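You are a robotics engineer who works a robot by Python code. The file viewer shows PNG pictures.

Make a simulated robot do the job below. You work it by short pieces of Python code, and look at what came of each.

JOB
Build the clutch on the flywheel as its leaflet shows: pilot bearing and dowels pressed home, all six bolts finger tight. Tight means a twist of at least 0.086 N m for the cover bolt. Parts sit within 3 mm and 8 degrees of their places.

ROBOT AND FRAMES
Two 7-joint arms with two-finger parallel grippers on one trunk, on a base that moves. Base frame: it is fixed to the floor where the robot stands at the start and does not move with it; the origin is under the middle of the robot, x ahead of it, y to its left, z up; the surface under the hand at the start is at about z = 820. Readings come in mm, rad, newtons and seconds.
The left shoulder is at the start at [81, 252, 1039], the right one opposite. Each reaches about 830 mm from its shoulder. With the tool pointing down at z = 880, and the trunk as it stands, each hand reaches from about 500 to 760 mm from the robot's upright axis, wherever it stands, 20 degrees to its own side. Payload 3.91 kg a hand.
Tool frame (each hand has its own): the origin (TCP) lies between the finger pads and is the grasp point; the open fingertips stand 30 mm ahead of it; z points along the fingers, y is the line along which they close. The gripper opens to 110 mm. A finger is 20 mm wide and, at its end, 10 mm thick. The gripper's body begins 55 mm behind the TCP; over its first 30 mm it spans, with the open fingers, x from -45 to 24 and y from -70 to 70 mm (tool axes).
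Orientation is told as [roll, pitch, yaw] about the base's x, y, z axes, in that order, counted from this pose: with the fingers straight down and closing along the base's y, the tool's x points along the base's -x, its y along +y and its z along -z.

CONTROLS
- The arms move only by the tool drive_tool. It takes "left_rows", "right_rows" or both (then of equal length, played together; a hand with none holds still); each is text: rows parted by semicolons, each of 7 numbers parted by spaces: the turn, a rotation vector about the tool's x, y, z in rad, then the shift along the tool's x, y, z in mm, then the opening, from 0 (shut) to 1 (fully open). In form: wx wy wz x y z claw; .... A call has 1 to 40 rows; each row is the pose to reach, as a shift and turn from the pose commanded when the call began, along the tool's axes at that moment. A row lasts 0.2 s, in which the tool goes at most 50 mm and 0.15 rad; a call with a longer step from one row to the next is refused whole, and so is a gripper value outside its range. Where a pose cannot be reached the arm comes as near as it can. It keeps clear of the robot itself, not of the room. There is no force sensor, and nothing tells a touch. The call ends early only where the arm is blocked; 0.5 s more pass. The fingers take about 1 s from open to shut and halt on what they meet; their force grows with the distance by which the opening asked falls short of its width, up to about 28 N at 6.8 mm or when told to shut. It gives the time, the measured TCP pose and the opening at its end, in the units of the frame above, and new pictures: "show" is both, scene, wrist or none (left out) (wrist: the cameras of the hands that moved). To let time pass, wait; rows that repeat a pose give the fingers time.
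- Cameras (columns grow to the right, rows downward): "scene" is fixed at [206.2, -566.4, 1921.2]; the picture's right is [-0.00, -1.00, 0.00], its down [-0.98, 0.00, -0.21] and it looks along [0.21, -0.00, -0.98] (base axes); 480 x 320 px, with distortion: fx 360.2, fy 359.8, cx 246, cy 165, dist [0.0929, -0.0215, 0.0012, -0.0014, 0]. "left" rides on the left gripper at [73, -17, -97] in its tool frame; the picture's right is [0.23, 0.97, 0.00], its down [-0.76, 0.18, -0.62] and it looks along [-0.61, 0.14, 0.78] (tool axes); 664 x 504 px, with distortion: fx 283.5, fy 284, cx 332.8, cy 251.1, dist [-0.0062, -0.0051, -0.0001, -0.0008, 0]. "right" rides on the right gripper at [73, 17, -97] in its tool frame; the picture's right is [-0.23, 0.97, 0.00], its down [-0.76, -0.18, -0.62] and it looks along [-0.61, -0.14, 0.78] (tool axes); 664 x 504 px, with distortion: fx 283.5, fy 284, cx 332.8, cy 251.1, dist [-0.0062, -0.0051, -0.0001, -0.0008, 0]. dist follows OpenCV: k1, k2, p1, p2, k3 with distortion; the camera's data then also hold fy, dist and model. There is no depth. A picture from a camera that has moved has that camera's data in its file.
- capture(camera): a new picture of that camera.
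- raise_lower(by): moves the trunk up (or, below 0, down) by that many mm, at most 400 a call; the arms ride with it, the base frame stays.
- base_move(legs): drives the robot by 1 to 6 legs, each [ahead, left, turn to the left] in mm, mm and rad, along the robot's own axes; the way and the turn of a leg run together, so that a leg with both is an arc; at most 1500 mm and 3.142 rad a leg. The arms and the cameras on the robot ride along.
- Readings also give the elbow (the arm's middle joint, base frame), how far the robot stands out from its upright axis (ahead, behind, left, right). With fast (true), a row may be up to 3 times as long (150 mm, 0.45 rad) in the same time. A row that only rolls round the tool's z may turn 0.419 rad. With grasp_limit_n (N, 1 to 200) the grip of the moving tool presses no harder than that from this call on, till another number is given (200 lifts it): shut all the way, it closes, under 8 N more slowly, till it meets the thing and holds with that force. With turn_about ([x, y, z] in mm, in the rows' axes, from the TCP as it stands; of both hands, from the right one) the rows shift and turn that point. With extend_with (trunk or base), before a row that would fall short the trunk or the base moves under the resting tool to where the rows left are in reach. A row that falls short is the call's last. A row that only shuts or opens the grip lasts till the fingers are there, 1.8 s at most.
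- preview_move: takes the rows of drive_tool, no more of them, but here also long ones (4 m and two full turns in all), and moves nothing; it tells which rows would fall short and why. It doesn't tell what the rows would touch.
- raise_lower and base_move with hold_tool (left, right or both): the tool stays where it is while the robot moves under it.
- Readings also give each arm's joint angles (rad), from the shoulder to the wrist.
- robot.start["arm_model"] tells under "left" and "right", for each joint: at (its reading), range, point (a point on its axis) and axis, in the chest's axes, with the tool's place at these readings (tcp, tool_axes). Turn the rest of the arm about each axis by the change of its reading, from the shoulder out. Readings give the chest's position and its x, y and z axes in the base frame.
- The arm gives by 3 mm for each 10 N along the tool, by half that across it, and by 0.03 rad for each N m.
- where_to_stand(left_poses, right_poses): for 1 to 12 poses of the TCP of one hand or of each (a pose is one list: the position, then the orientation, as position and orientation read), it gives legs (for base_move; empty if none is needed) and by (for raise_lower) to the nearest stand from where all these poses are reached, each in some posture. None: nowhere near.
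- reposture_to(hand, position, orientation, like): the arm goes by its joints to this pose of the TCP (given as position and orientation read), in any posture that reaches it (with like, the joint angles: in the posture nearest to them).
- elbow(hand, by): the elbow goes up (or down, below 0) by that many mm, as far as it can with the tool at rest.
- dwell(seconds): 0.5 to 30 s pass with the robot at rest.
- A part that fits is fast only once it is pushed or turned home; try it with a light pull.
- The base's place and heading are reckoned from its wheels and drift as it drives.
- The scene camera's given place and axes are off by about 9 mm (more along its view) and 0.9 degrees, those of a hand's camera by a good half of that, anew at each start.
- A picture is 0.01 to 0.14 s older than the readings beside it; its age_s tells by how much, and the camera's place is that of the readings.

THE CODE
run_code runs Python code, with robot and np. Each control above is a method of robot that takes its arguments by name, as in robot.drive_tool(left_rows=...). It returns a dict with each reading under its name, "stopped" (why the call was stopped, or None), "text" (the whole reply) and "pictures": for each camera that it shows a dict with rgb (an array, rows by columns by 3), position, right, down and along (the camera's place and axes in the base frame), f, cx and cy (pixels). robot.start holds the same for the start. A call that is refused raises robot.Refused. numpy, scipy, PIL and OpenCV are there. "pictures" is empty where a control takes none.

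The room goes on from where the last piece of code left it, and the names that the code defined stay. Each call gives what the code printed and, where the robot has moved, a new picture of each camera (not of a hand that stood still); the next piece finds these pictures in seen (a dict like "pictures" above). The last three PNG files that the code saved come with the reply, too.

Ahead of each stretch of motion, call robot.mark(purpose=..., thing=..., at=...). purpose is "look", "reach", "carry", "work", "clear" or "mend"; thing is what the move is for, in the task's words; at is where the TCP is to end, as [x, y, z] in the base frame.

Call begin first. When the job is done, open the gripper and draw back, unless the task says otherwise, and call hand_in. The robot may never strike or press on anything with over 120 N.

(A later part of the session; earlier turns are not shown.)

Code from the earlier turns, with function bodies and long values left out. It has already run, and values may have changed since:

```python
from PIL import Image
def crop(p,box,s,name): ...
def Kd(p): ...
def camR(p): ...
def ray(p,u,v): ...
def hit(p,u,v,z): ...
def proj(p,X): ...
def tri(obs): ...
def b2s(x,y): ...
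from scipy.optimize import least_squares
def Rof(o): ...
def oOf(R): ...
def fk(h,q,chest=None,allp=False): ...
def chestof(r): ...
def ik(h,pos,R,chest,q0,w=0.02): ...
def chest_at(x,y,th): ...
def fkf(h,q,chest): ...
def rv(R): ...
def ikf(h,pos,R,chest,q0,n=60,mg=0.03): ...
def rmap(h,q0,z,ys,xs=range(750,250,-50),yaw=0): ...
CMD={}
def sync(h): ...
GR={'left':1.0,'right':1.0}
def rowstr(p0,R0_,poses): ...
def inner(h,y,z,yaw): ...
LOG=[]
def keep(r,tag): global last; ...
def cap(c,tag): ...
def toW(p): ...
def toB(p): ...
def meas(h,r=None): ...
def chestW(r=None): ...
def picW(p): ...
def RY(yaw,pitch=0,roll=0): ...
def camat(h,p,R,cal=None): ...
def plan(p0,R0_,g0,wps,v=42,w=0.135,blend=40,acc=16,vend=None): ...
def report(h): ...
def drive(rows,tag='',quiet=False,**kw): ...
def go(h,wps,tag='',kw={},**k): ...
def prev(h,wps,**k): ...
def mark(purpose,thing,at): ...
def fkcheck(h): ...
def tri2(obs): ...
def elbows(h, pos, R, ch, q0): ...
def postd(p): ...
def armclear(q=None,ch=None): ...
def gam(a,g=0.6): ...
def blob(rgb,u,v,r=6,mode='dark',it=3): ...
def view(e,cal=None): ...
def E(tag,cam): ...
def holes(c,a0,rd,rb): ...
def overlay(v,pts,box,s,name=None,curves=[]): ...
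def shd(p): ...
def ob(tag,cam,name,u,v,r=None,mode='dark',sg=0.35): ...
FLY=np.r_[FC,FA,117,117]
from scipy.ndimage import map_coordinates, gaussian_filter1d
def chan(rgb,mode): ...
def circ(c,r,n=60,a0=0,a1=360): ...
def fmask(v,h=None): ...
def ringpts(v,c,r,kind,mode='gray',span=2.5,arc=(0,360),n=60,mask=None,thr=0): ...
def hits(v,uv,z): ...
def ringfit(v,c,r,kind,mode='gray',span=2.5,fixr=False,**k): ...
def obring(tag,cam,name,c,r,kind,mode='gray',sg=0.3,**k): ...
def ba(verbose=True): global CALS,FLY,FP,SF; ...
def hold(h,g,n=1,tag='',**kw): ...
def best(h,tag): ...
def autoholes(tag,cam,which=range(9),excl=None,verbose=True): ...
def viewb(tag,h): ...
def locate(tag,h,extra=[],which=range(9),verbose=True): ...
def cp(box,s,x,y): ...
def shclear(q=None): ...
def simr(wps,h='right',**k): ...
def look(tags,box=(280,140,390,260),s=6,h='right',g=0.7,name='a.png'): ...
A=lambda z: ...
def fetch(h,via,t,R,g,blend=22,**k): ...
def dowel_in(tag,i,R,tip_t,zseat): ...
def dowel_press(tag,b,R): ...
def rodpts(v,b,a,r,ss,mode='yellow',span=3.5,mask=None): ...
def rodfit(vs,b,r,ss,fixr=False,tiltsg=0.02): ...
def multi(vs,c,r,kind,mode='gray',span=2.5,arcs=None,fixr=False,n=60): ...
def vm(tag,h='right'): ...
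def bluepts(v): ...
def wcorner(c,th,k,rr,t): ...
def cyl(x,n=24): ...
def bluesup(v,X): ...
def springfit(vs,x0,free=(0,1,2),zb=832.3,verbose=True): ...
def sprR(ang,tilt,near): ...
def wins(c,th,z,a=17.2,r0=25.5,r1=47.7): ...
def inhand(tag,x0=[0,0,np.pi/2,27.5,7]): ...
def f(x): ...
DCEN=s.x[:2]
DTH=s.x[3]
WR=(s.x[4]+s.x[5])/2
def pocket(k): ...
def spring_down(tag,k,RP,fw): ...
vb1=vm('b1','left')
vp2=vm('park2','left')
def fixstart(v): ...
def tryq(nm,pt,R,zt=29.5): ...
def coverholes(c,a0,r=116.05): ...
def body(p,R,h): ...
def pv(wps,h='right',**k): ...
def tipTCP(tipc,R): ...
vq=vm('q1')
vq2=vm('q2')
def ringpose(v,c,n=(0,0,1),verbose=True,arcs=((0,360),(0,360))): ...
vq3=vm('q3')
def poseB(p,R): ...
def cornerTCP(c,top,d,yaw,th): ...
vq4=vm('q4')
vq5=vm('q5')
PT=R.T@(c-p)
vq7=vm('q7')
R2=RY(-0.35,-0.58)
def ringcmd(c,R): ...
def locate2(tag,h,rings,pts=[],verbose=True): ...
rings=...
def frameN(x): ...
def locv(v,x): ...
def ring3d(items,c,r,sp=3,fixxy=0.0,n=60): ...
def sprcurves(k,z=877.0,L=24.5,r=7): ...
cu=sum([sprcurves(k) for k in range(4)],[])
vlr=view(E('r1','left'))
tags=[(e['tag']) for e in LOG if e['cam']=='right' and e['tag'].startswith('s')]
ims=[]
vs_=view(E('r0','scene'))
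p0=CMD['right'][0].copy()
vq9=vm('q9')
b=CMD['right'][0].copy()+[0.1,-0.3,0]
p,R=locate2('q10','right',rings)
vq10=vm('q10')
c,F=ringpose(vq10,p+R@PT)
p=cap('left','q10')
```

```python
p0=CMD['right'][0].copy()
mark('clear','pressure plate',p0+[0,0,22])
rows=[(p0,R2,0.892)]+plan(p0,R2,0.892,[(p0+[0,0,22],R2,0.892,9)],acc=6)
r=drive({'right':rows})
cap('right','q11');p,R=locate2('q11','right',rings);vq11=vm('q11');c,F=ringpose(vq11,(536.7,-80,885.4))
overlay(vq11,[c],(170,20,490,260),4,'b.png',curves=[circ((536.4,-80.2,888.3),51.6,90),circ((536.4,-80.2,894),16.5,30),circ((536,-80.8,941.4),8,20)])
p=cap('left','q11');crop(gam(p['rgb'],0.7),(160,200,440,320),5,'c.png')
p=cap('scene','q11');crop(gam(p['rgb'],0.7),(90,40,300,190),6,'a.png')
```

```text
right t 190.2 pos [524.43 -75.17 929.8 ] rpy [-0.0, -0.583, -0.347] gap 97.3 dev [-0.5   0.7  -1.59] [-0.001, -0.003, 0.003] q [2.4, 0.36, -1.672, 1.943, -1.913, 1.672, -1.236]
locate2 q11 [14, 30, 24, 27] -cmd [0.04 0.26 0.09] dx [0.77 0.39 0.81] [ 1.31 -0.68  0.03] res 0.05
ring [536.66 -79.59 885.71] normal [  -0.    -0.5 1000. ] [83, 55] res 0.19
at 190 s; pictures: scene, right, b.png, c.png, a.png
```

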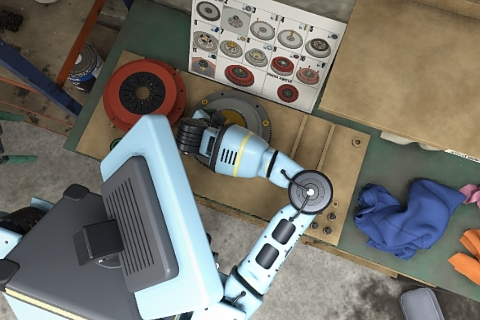

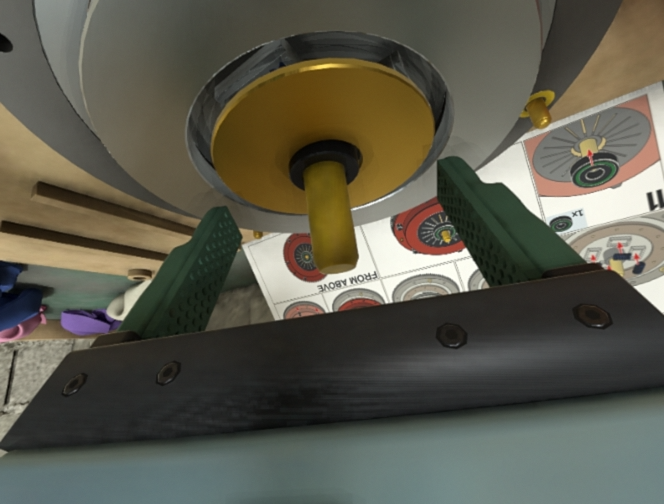

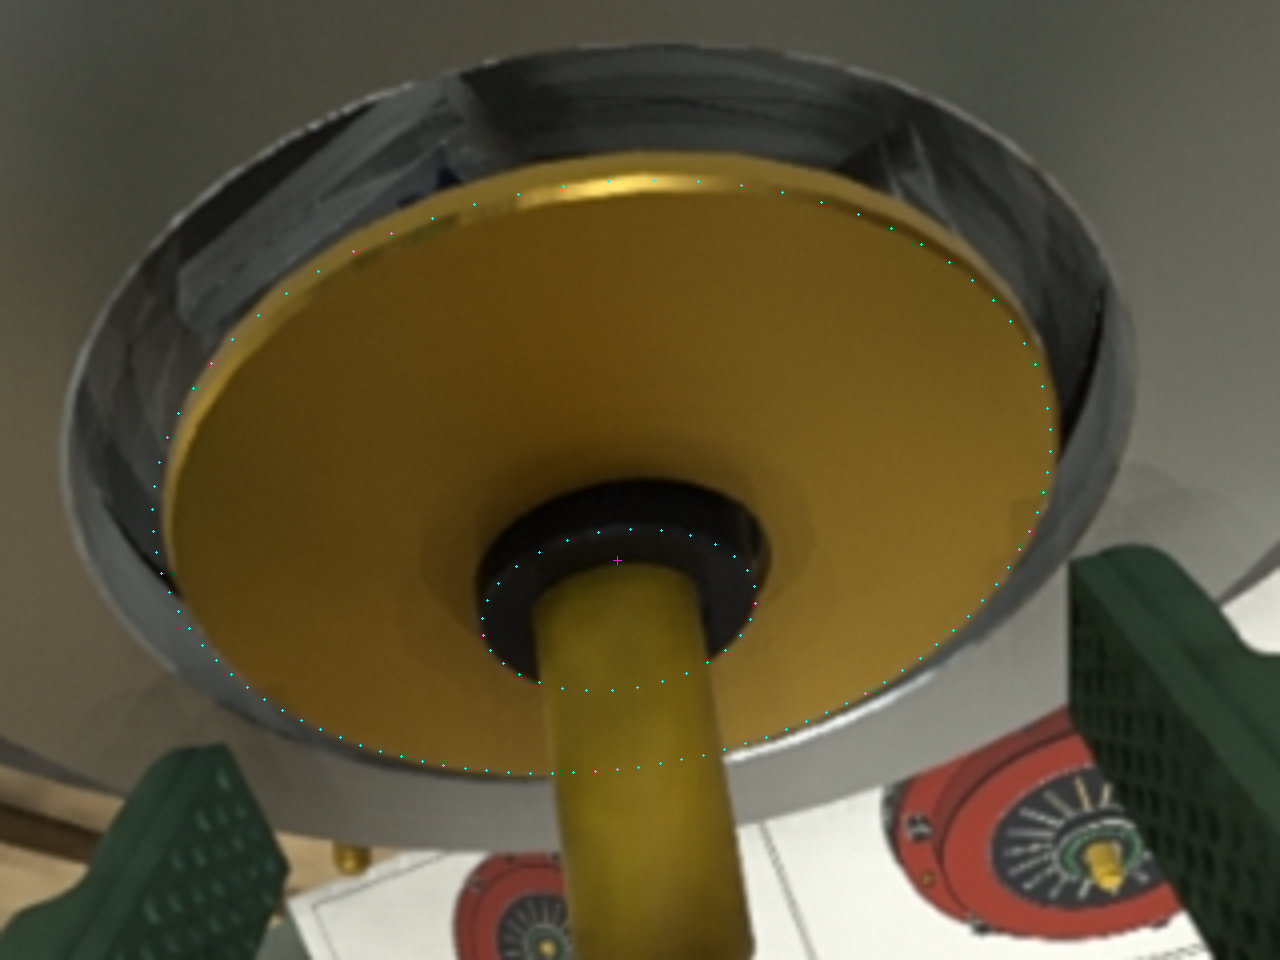

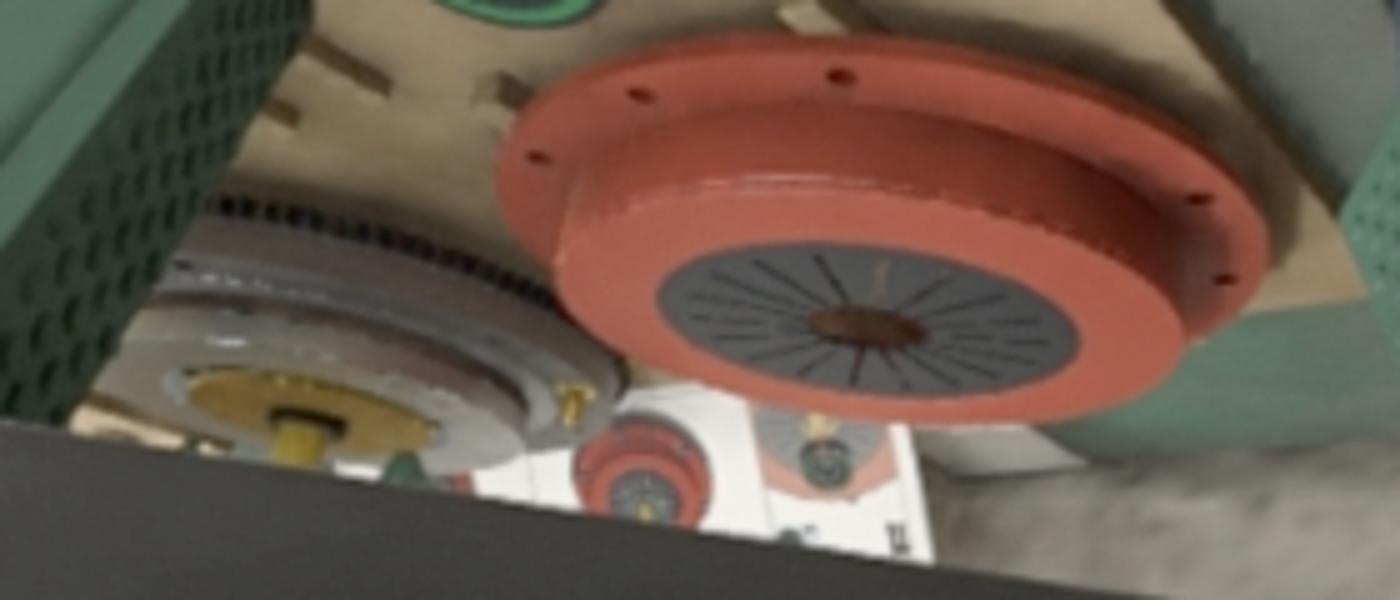

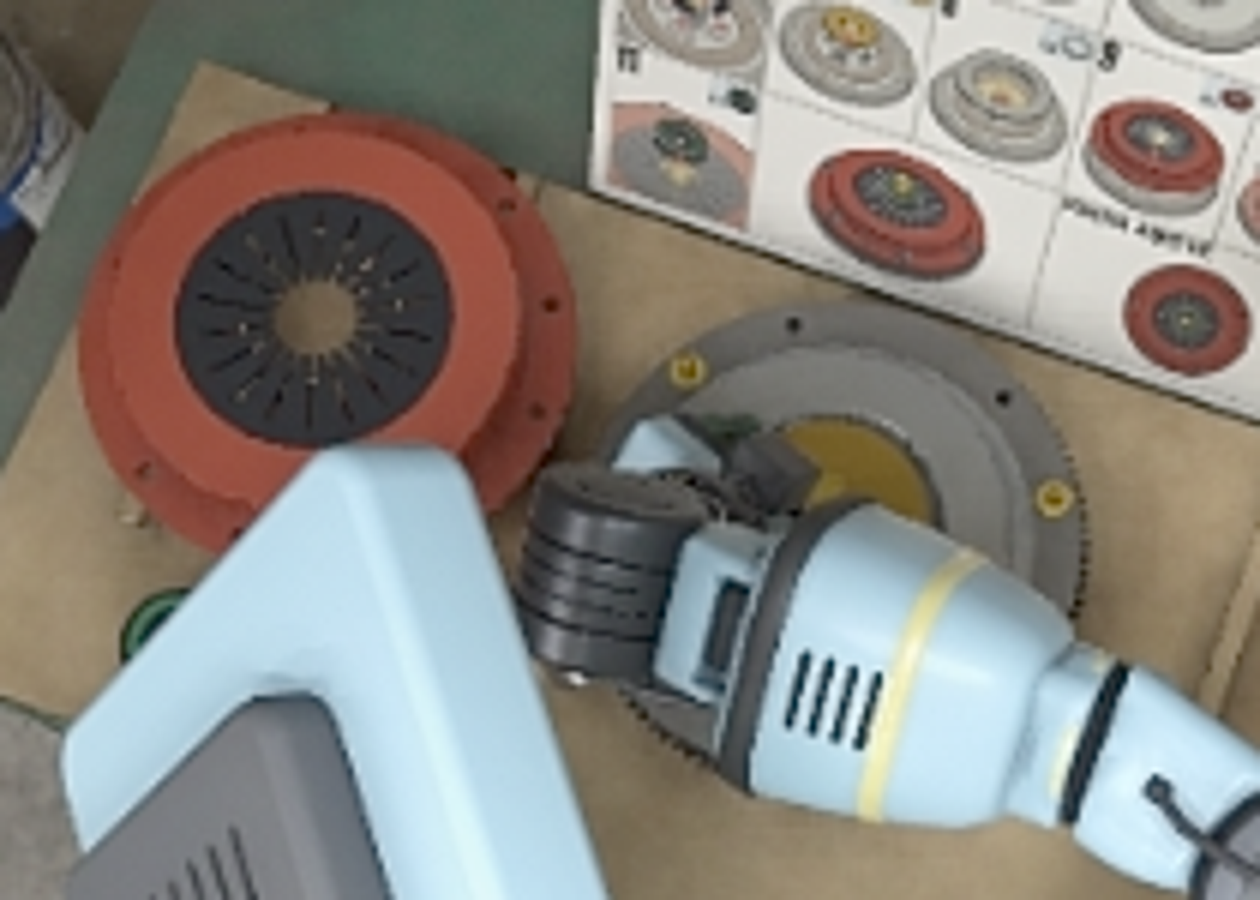

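```python
vlc=view(E('q11','left'));vsc=view(E('q11','scene'))
CV=np.array([549,204.3,877.])
xd=multi([vlc,vsc],CV,66.5,'up','r',span=3);
# centre hole: near arcs show the top edge, far arcs the bottom edge
def azi(v,c): d=v['position']-c;return np.degrees(np.arctan2(d[1],d[0]))
VS=[vq,vq2,vq3,vq4,vq5,vq7]
xt=multi(VS+[vlc],[548.6,204,876.],20.8,'down','r',span=2.5,arcs=[(azi(v,CV)-85,azi(v,CV)+85) for v in VS+[vlc]])
xb=multi(VS,[548.6,204,874.],20.8,'down','gray',span=2.5,arcs=[(azi(v,CV)+95,azi(v,CV)+265) for v in VS])
xt2=multi(VS,[548.6,204,876.],20.8,'down','gray',span=2.5,arcs=[(azi(v,CV)-85,azi(v,CV)+85) for v in VS])
ims=[gam(overlay(v,[],b,5,None,curves=[circ(xt2[:3],xt2[3],36),circ(xb[:3],xb[3],36)]),.6) for v,b in((vq,(405,55,525,165)),(vq2,(430,100,550,210)),(vq7,(262,100,382,210)))]
Image.fromarray(np.hstack(ims)).save('a.png')
Image.fromarray(gam(overlay(vlc,[],(250,200,420,295),8,None,curves=[circ(xd[:3],xd[3],90),circ(xt2[:3],xt2[3],36),circ(xd[:3],103,120)]),.7)).save('b.png')
```

```text
multi [548.85 204.26 876.89  67.86] [60, 58] res 0.09
multi [548.32 204.43 876.56  21.04] [60, 60, 60, 60, 60, 60, 60] res 0.21
multi [547.89 203.82 875.01  20.93] [59, 60, 60, 60, 54, 50] res 0.33
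multi [548.35 204.51 876.67  21.11] [60, 59, 60, 60, 58, 60] res 0.24
at 190 s; pictures: a.png, b.png
```

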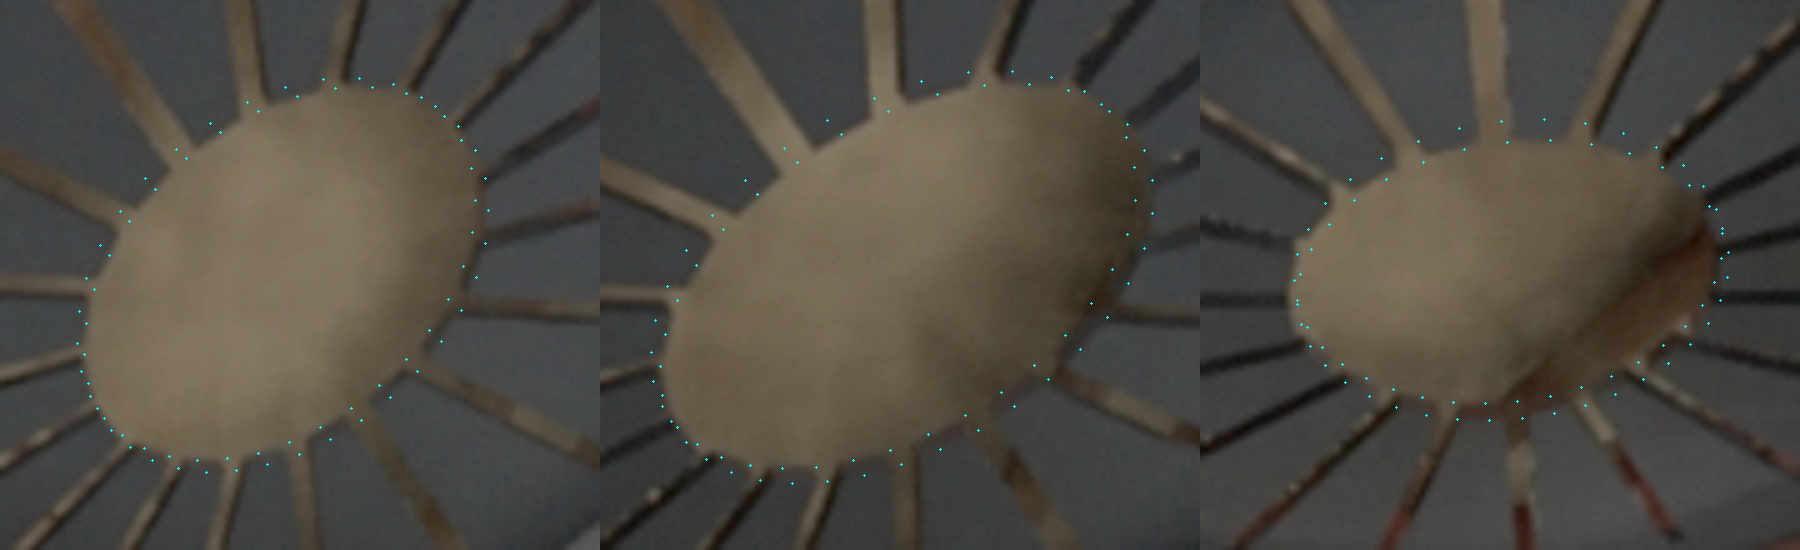

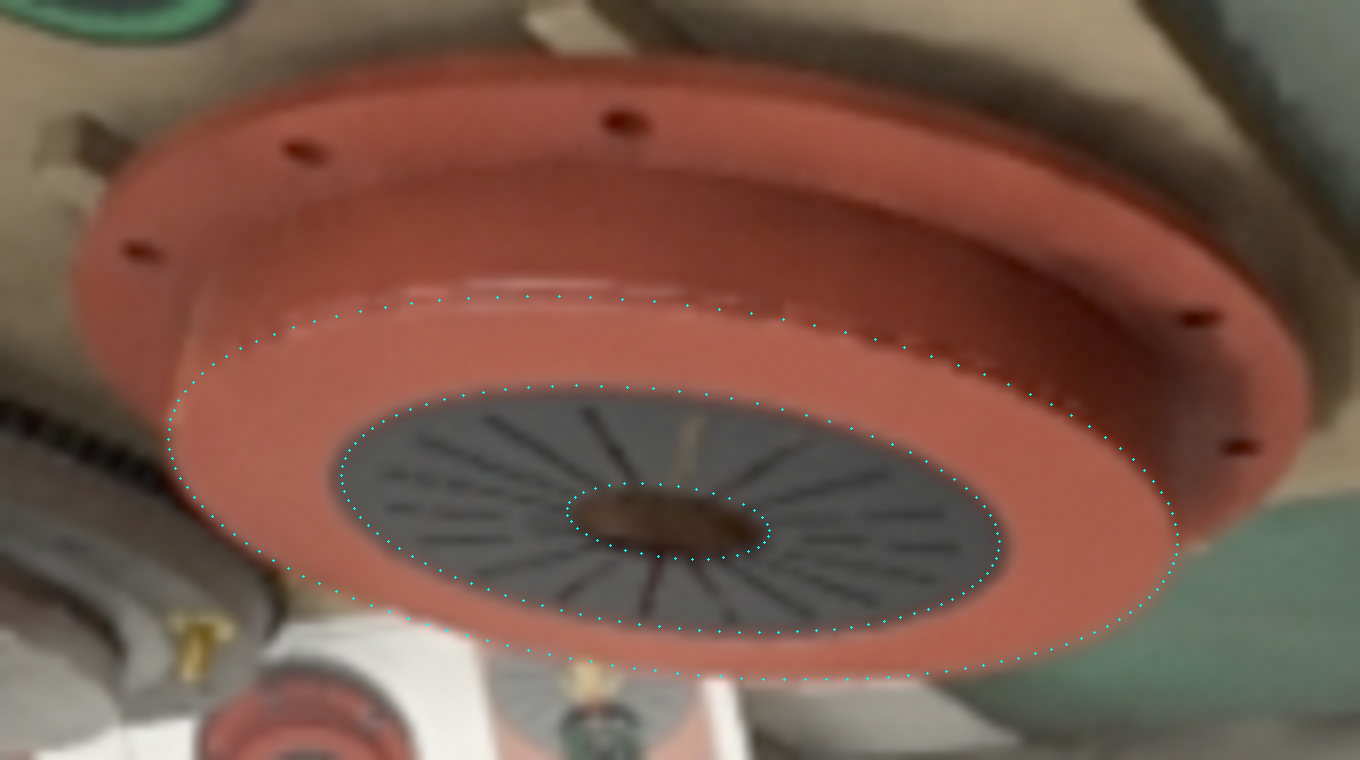

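```python
CV=np.array([548.4,204.2,876.7])
tc,RC=cornerTCP(CV,876.7,4.7,0.794,0.62)
p0=CMD['right'][0].copy()
wps=[(p0+[0,3,56],RY(-0.25,-0.58),0.89,30),((tc+[-3,-110,72]),RY(0.45,-0.6),0.4),(tc+[0,-6,34],RC,0.12),(tc+[0,0,13],RC,0.11,14)]
m=simr(wps+[(tc,RC,0.11)],blend=18)
rows=plan(*CMD['right'],GR['right'],wps,blend=18)
for p,R,g in rows:
    k_=p+29.5*R[:,2]+10*R[:,0];print(k_.round(0),round(g,2),'finger-rod %.0f'%min(np.hypot(*(k_+s*(g*55+5)*R[:,1]-[536,-81,0])[:2]) for s in(1,-1)))
```

```text
rows 14 clear 160 ikerr 0.2 q [ 2.24 -0.13 -1.61  1.36 -1.92  1.08 -2.34] q7 -2.35..-1.27 every row is in reach
[532. -78. 914.] 0.89 finger-rod 52
[532. -76. 940.] 0.89 finger-rod 50
[534. -60. 956.] 0.85 finger-rod 32
[536. -30. 954.] 0.76 finger-rod 5
[539.   1. 951.] 0.67 finger-rod 41
[541.  31. 949.] 0.57 finger-rod 78
[544.  62. 946.] 0.48 finger-rod 114
[545.  94. 942.] 0.39 finger-rod 153
[546. 133. 929.] 0.29 finger-rod 198
[547. 169. 916.] 0.19 finger-rod 239
[547. 191. 906.] 0.13 finger-rod 264
[547. 200. 895.] 0.11 finger-rod 274
[547. 203. 885.] 0.11 finger-rod 277
at 190 s; pictures: scene
```

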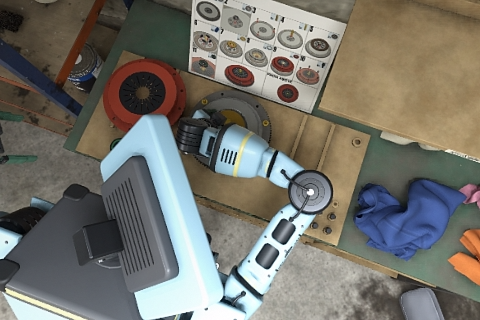

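```python
mark('reach','cover',tc)
r=drive({'right':rows})
p=cap('right','k1');Image.fromarray(gam(p['rgb'],0.7)).resize((1328,1008),Image.BICUBIC).save('a.png')
p=cap('left','k1');crop(gam(p['rgb'],0.7),(160,200,440,320),5,'c.png')
p=cap('scene','k1');crop(gam(p['rgb'],0.7),(90,40,300,190),6,'b.png')
```

```text
right t 193.3 pos [539.57 197.3  915.3 ] rpy [0.0, -0.619, 0.792] gap 11.9 dev [-1.39  0.67  0.48] [-0.001, 0.001, -0.002] q [2.246, -0.127, -1.583, 1.358, -1.906, 1.105, -2.346]
at 193 s; pictures: scene, right, a.png, c.png, b.png
```

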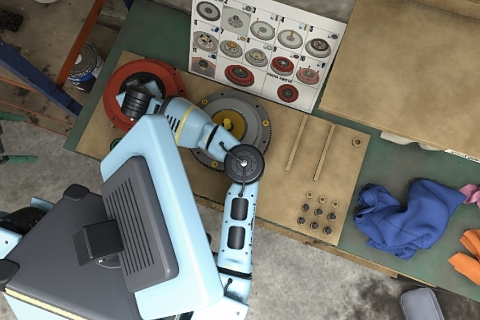

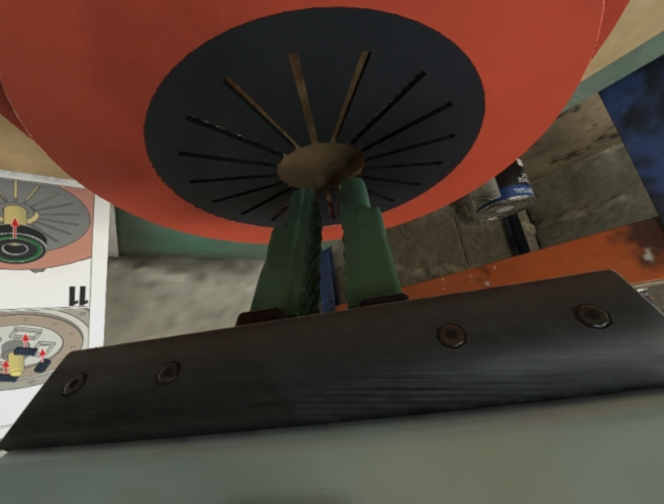

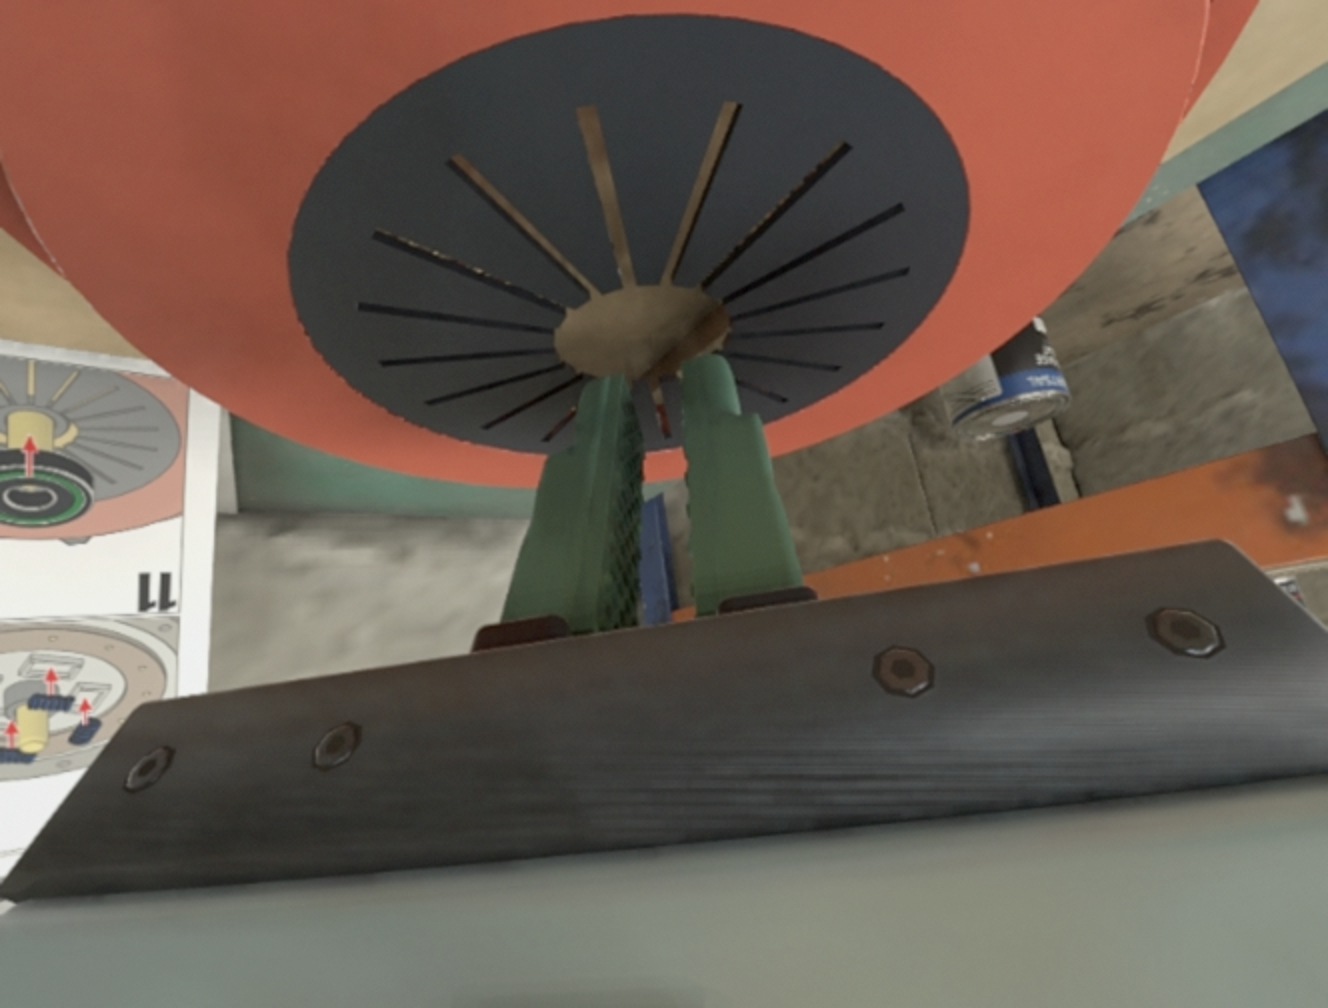

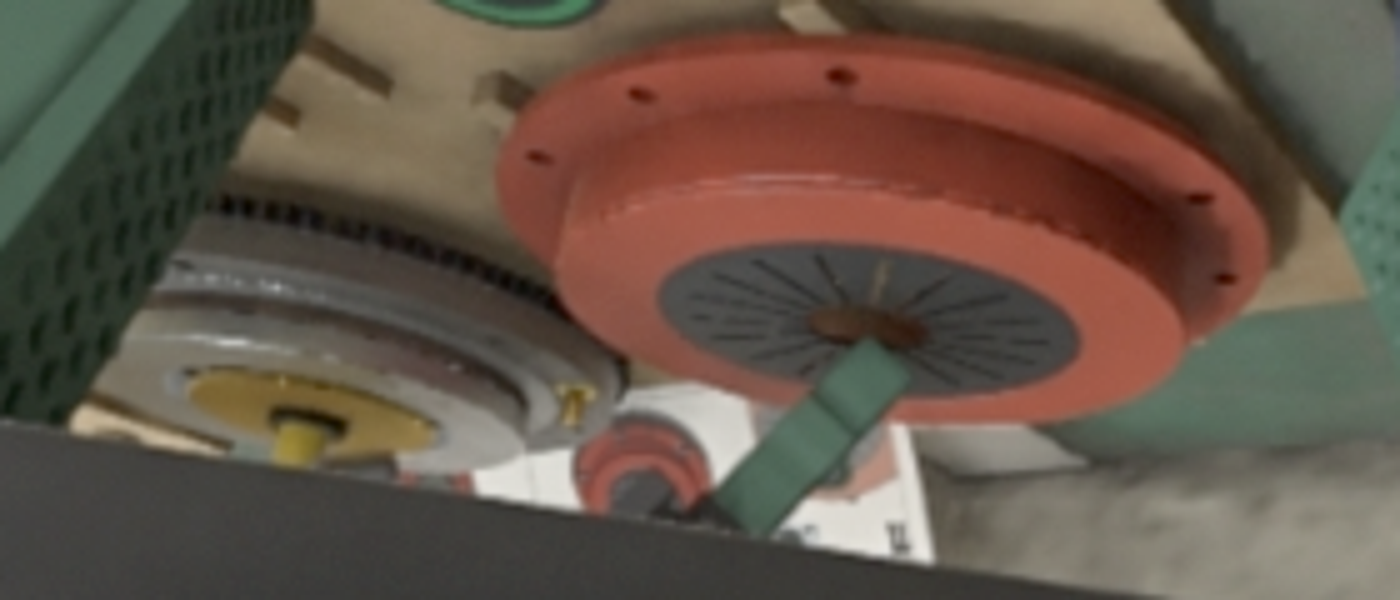

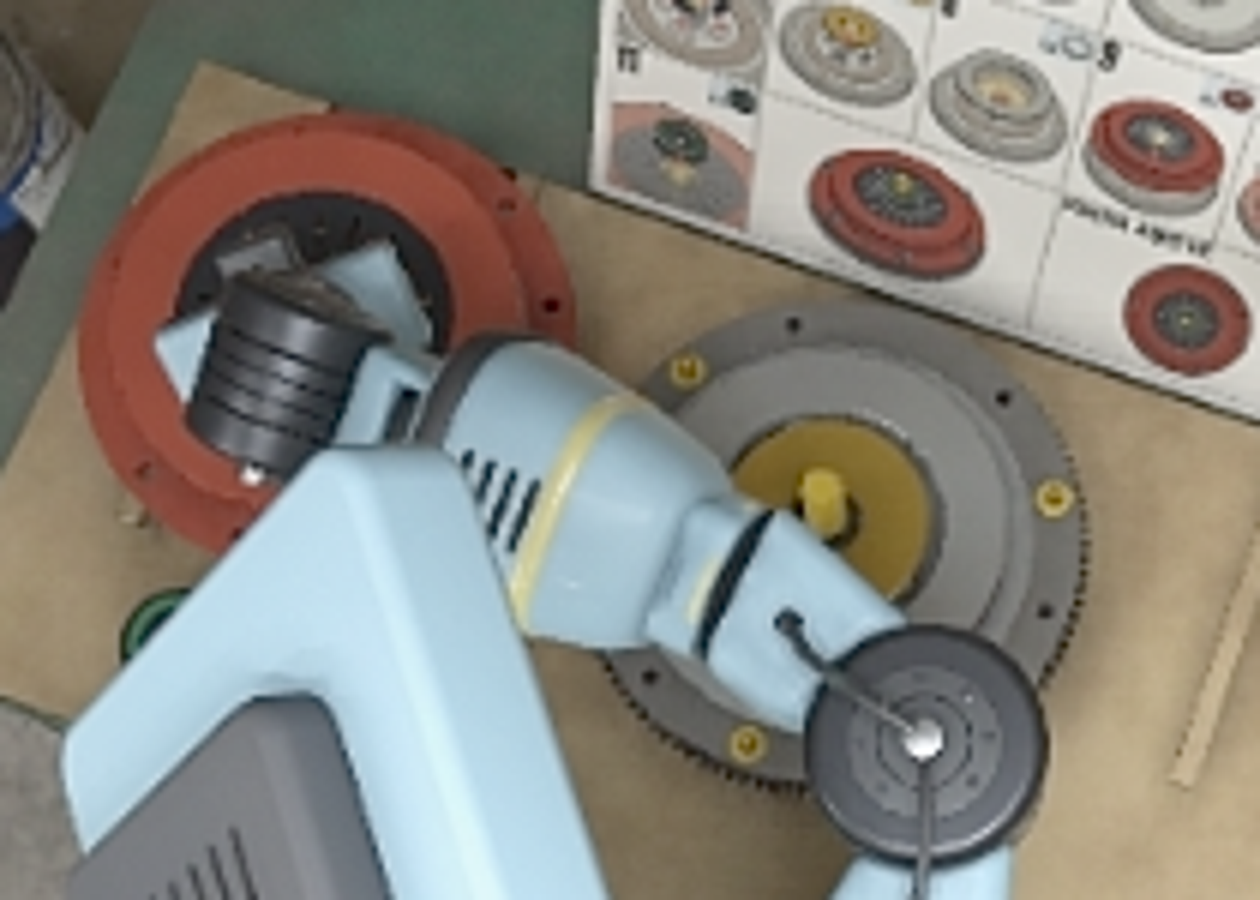

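```python
print(FLY)
vk1=vm('k1');vlk=view(E('k1','left'));vsk=view(E('k1','scene'))
xd=multi([vk1,vlk,vsc],CV,68,'up','r',span=3)
print('k1 alone',ringfit(vk1,[548.4,204.2,xd[2]],68,'up','r',span=3,mask=vk1['mask'],n=90))
HC=coverholes(np.array([548.5,204.2,848.3]),np.radians(180.5) if abs(FLY[3])<7 else 180.5)
obs=[]
cands=[('q1',vq),('q2',vq2),('q3',vq3),('q4',vq4),('q7',vq7),('g1',vm('g1')),('g2',vm('g2')),('r1',vm('r1')),('L',vlk),('L2',vlc),('S',vsc),('vb1',vb1),('vp2',vp2)]
for nm,v in cands:
    for i,h_ in enumerate(HC):
        Xc=(h_-v['position'])@camR(v)
        if Xc[2]<20 or np.hypot(*Xc[:2])/Xc[2]>1.45: continue
        uv=proj(v,circ(h_,6,12))
        if uv.min()<3 or uv[:,0].max()>v['rgb'].shape[1]-4 or uv[:,1].max()>v['rgb'].shape[0]-4: continue
        try: c,r_,n,res=ringfit(v,h_,4.4,'up','gray',span=2.8,n=24,mask=v.get('mask'))
        except Exception: continue
        if n>=18 and res<0.3 and 3.3<r_<6 and np.hypot(*(c-h_)[:2])<3:
            print(nm,i,'%.0f deg'%np.degrees(np.arctan2(h_[1]-204.2,h_[0]-548.5)),(c-h_)[:2],'r %.2f res %.2f'%(r_,res));obs.append((nm,v,i,proj(v,c)[0]))
```

```text
[536.12 -80.99 866.06   3.15 116.09 116.01]
multi [548.26 204.14 877.21  68.94] [51, 59, 58] res 0.13
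k1 alone (array([548.39, 204.05, 877.21]), np.float64(70.31243236073608), 73, 0.1368716499952427)
q1 4 -90 deg [ 0.65 -0.36] r 4.50 res 0.06
q2 4 -90 deg [ 0.89 -0.4 ] r 4.57 res 0.05
q3 4 -90 deg [ 0.74 -0.41] r 4.56 res 0.05
q4 4 -90 deg [ 0.83 -0.4 ] r 4.57 res 0.06
g1 0 -180 deg [1.56 0.38] r 4.55 res 0.04
r1 1 -60 deg [0.58 1.02] r 4.50 res 0.03
L 2 60 deg [ 2.41 -0.75] r 4.19 res 0.20
L 6 31 deg [-0.47 -1.74] r 3.91 res 0.25
L2 1 -60 deg [-2.56 -1.25] r 4.75 res 0.19
L2 2 60 deg [ 2.37 -0.99] r 4.41 res 0.17
L2 5 -30 deg [-0.47 -2.2 ] r 3.50 res 0.24
S 0 -180 deg [0.78 1.78] r 4.58 res 0.09
S 1 -60 deg [0.17 0.29] r 3.86 res 0.05
S 4 -90 deg [0.44 0.21] r 4.18 res 0.05
S 5 -30 deg [1.66 0.73] r 4.52 res 0.17
S 7 90 deg [0.33 1.9 ] r 3.46 res 0.16
S 8 150 deg [0.23 1.68] r 4.13 res 0.10
vb1 0 -180 deg [-0.07  1.47] r 4.25 res 0.05
vb1 1 -60 deg [0.93 0.83] r 4.03 res 0.06
vb1 3 -150 deg [0.24 1.38] r 4.10 res 0.10
vb1 4 -90 deg [0.76 0.99] r 4.08 res 0.08
vb1 5 -30 deg [0.69 1.42] r 4.19 res 0.11
vb1 7 90 deg [ 0.79 -0.7 ] r 3.46 res 0.19
vb1 8 150 deg [-0.06  1.7 ] r 4.21 res 0.09
vp2 0 -180 deg [ 0.95 -0.77] r 4.48 res 0.07
vp2 3 -150 deg [ 0.93 -1.22] r 4.52 res 0.05
vp2 7 90 deg [2.61 0.75] r 4.56 res 0.04
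at 193 s; pictures: none, as the robot has not moved
```

```python
good=[o for o in obs if o[0] in('q1','q2','q3','q4','g1','r1','vb1','vp2') and not(o[0]=='vb1' and o[2]==7)]
names=sorted(set(o[0] for o in good))
def fcov(x):
    Hh=coverholes(x[:3],x[3]);o=[x[4:]/0.45]
    for nm,v,i,uv in good:
        j=names.index(nm);d=np.linalg.norm(Hh[i]-v['position'])
        o.append((proj(v,Hh[i]+x[4+3*j:7+3*j])[0]-uv)/(0.2 if d<300 else 0.25))
    o.append((x[:2]-[548.39,204.05])/0.5)
    return np.concatenate(o)
s=least_squares(fcov,np.r_[548.5,204.2,849,np.radians(180.5),np.zeros(3*len(names))],loss='soft_l1');x=s.x
sg=np.sqrt(np.diag(np.linalg.inv(s.jac.T@s.jac)))[:4]
print(x[:3],np.degrees(x[3]),'sig',sg[:3],np.degrees(sg[3]),'rms',np.sqrt((s.fun**2).mean()),'flywheel',np.degrees(FLY[3]))
COV=x[:4].copy()
# slots
def slots(v,c,F=np.eye(3),a0=0.5,r=(40,52),verbose=True):
    f=chan(v['rgb'],'gray');out=[]
    A_=np.radians(np.arange(0,360,0.1));prof=0
    for rr in np.linspace(*r,7):
        uv=proj(v,c+(rr*np.c_[np.cos(A_),np.sin(A_),0*A_])@F.T);prof=prof+map_coordinates(f,[uv[:,1],uv[:,0]],order=1,mode='nearest')/7
    return np.degrees(A_),prof
import matplotlib;matplotlib.use('Agg');import matplotlib.pyplot as plt
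fig,ax=plt.subplots(2,1,figsize=(15,7))
a_,pr=slots(vk1,np.array([548.39,204.05,877.2]));ax[0].plot(a_,pr);ax[0].set_xlim(140,320)
a_,pr=slots(vq2,np.array([548.39,204.05,877.2]),r=(35,48));ax[1].plot(a_,pr);ax[1].set_xlim(140,320)
for a in ax: a.set_xticks(np.arange(140,321,10));a.grid()
plt.savefig('a.png');plt.close()
```

```text
[548.36 204.22 850.08] 180.46751444642754 sig [0.23 0.18 0.36] 0.05558940332003521 rms 0.5231810223755966 flywheel 180.57446727160348
Traceback (most recent call last):
  File "code131", line 21, in <module>
    import matplotlib;matplotlib.use('Agg');import matplotlib.pyplot as plt
    ^^^^^^^^^^^^^^^^^
ModuleNotFoundError: No module named 'matplotlib'
at 193 s; pictures: none, as the robot has not moved
```

```python
def slotang(v,x,ks=range(8,15),r=(34,52),base=0.47,verbose=False):
    """angles of the diaphragm's slots (top edges, both sides) near the camera"""
    q=locv(v,x);f=chan(v['rgb'],'r')*0+chan(v['rgb'],'gray');out={}
    for k in ks:
        a0=np.radians(base+20*k);er=np.array([np.cos(a0),np.sin(a0),0]);et=np.array([-np.sin(a0),np.cos(a0),0]);ts=np.linspace(-4,4,161);prof=0
        for rr in np.linspace(*r,19):
            uv=proj(q,rr*er+ts[:,None]*et);prof=prof+map_coordinates(f,[uv[:,1],uv[:,0]],order=1,mode='nearest')/19
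        bg=np.interp(ts,[-3.5,3.5],[prof[:20].mean(),prof[-20:].mean()]);d=np.abs(prof-bg);m=d>0.35*d.max();t0,t1=ts[m].min(),ts[m].max()
        out[k]=((t0+t1)/2,t1-t0,d.max())
    return out
xk=np.array([548.39,204.05,877.2,0,0])
for k,o in slotang(vk1,xk,range(6,17)).items(): print(20*k,np.round(o,2))
def covpose(v,c,verbose=True,n0=(0,0)):
    """cover's top from the red/dark border (r 70.3), the centre hole's near edge and the drum's rim"""
    x=np.r_[c,n0];az=azi(v,np.array(c))
    G=[(70.3,'up','r',(0,360),90,1.0),(21.05,'down','gray',(az-70,az+70),30,0.7)]
    for it in range(4):
        q=locv(v,x);U=[ringpts(q,(0,0,0),r,kind,mode,3.5 if it==0 else 1.6,arc=a,n=n,mask=v.get('mask'),thr=2) for r,kind,mode,a,n,w in G]
        def f(x):
            q=locv(v,x);return np.concatenate([(np.hypot(*hits(q,u,0)[:,:2].T)-g[0])*g[5] for u,g in zip(U,G) if len(u)])
        s=least_squares(f,x,loss='cauchy',f_scale=0.2,x_scale=[1,1,1,.01,.01]);x=s.x
    if verbose: print('cover',x[:3],'tilt',x[3:]*1000,[len(u) for u in U],'res %.2f'%np.median(np.abs(s.fun)))
    return x
xk=covpose(vk1,[548.4,204.1,877.2])
p,R=best('right','k1');print('low corner',p+29.5*R[:,2]+10*R[:,0],'want xy',tc+29.5*RC[:,2]+10*RC[:,0],'p-cmd',p-CMD['right'][0])
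overlay(vk1,[xk[:3]],(0,0,664,300),2,'a.png',curves=[circ(xk[:3],70.3,120),circ(xk[:3],21.05,36),circ(xk[:3],103,180)])
```

```text
120 [-0.1   3.   13.53]
140 [-0.22  2.95 15.96]
160 [-0.25  2.9  20.69]
180 [-0.52  2.25 22.01]
200 [-0.15  2.8  20.14]
220 [-0.07  2.85 15.79]
240 [ 0.08  2.75 19.24]
260 [ 0.23  3.05 15.2 ]
280 [ 0.45  2.9  16.69]
300 [ 0.45  2.9  19.67]
320 [ 0.38  2.95 20.25]
cover [548.21 204.04 877.44] tilt [1.3  4.89] [74, 24] res 0.07
low corner [546.01 203.58 884.84] want xy [547.27 203.05 872.  ] p-cmd [-1.24  0.62 -0.14]
at 193 s; pictures: a.png
```

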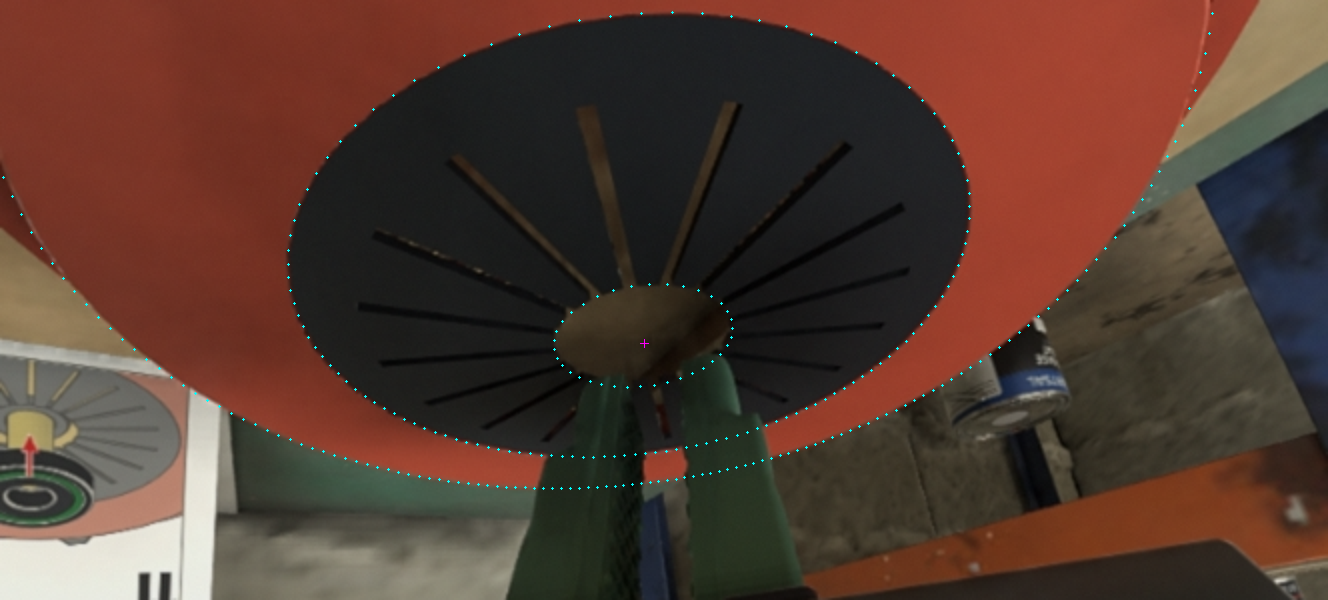

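```python
p0=CMD['right'][0].copy();b=p0+[0.85,-0.45,-12.6]
rows=plan(p0,RC,0.11,[(b,RC,0.11,8)],acc=6)+[(b,RC,0.29)]
r=drive({'right':rows})
p=cap('right','k2');crop(gam(p['rgb'],0.7),(200,100,460,300),5,'a.png')
vk2=vm('k2');xk2=covpose(vk2,[548.4,204.1,877.2]);p,R=best('right','k2');print('low corner',p+29.5*R[:,2]+10*R[:,0],'p-cmd',p-CMD['right'][0])
KT=R.T@(xk2[:3]-p);print('in tool',KT, 'normal in tool',R.T@frameN(xk2)[:,2])
print('slots',np.round([o[0] for o in slotang(vk2,xk2,range(7,16)).values()],2))
```

```text
right t 199.0 pos [541.14 196.82 902.5 ] rpy [0.001, -0.621, 0.794] gap 21.3 dev [-0.67  0.64  0.28] [0.001, -0.0, 0.001] q [2.229, -0.127, -1.599, 1.358, -1.927, 1.086, -2.34]
cover [547.53 203.53 876.95] tilt [3.33 3.88] [76, 26] res 0.06
low corner [547.14 202.99 872.29] p-cmd [-0.98  0.39 -0.11]
in tool [ 6.76  0.1  26.09] normal in tool [-0.59  0.   -0.81]
slots [-0.07  0.   -0.12  0.08  0.03 -0.15  0.08  0.1   0.08]
at 199 s; pictures: scene, right, a.png
```

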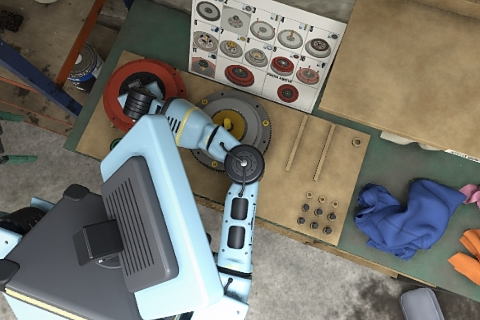

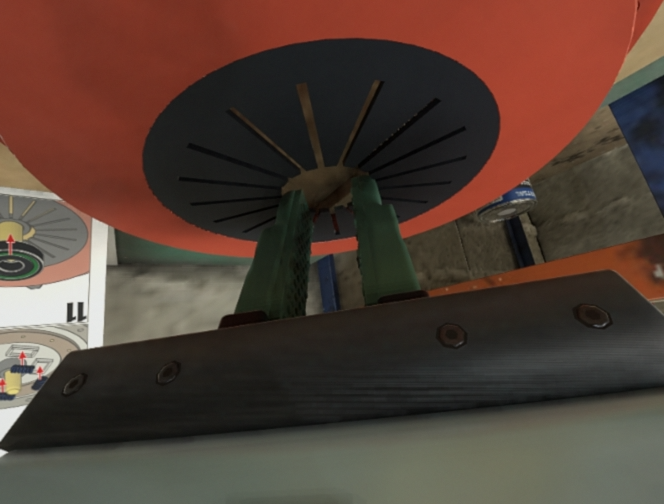

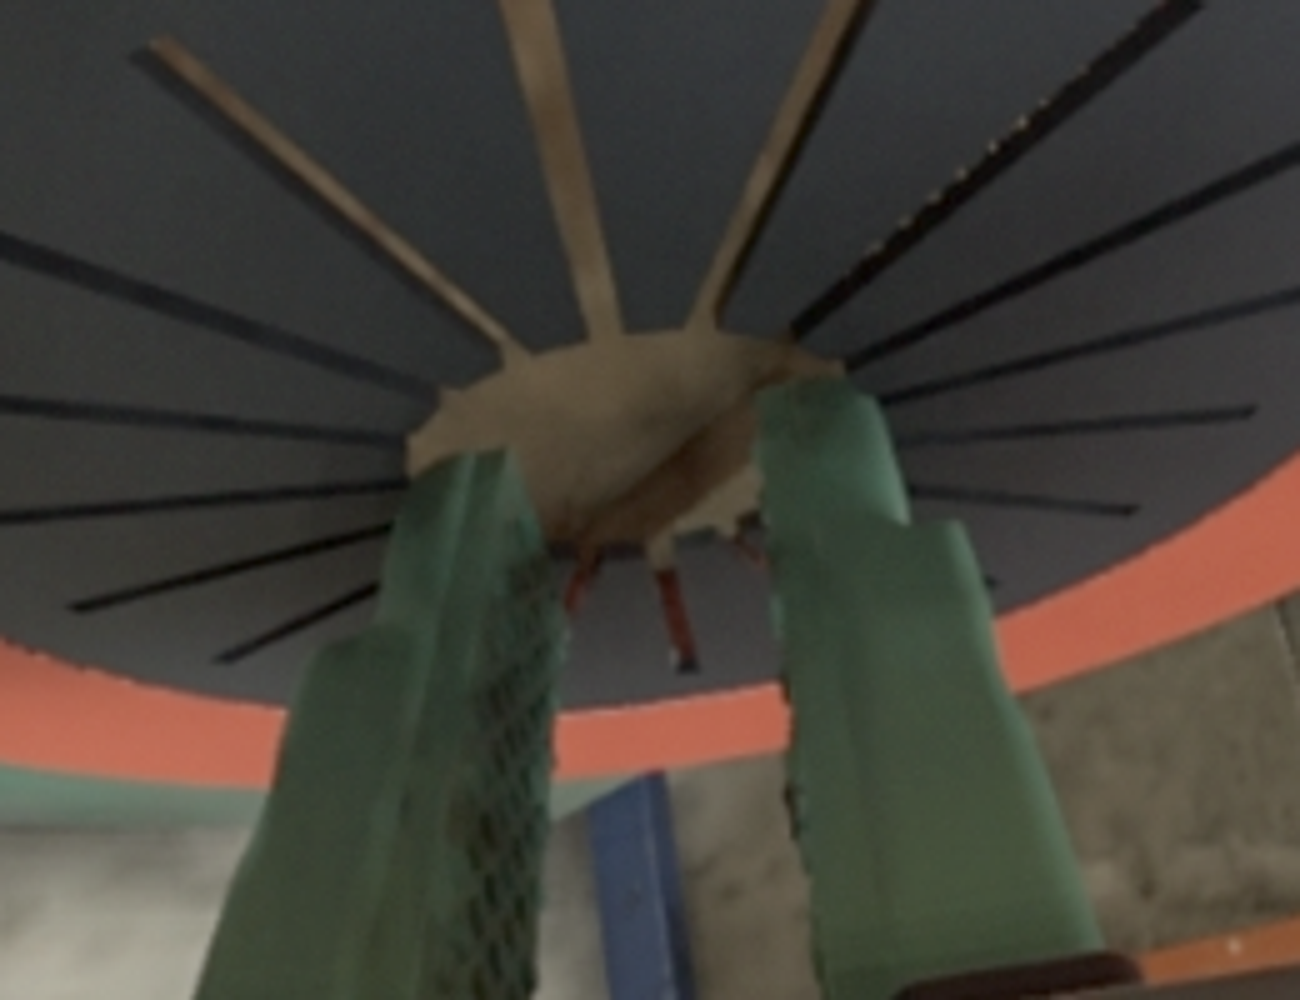

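```python
mark('carry','cover',(529,-88,925))
p0=CMD['right'][0].copy();GC=0.29
r=go('right',[(p0+[0,0,12],RC,GC,6)],acc=5)
p=cap('right','k3');crop(gam(p['rgb'],0.7),(200,100,460,300),5,'a.png')
vk3=vm('k3');p,R=best('right','k3');xk3=covpose(vk3,p+R@KT);print('low corner',p+29.5*R[:,2]+10*R[:,0],'p-cmd',p-CMD['right'][0])
print('in tool',KT,R.T@(xk3[:3]-p), 'normal in tool',(R.T@frameN(xk3)[:,2]).round(4)*1000)
print('slots',np.round([o[0] for o in slotang(vk3,xk3,range(7,16)).values()],2))
p=cap('left','k3');crop(gam(p['rgb'],0.7),(160,200,440,320),5,'c.png')
```

```text
right t 200.8 pos [543.83 198.46 909.2 ] rpy [0.0, -0.612, 0.792] gap 21.3 dev [ 2.02  2.28 -5.02] [-0.006, 0.006, -0.002] q [2.241, -0.131, -1.587, 1.347, -1.904, 1.101, -2.354]
cover [549.11 204.13 883.9 ] tilt [5.89 8.46] [76, 25] res 0.05
low corner [548.68 203.5  879.28] p-cmd [ 0.71  1.1  -5.05]
in tool [ 6.76  0.1  26.09] [ 6.73  0.14 26.15] normal in tool [-582.7    1.3 -812.7]
slots [-0.12 -0.07 -0.1   0.08 -0.02 -0.85  0.    0.03 -0.05]
at 203 s; pictures: scene, right, a.png, c.png
```

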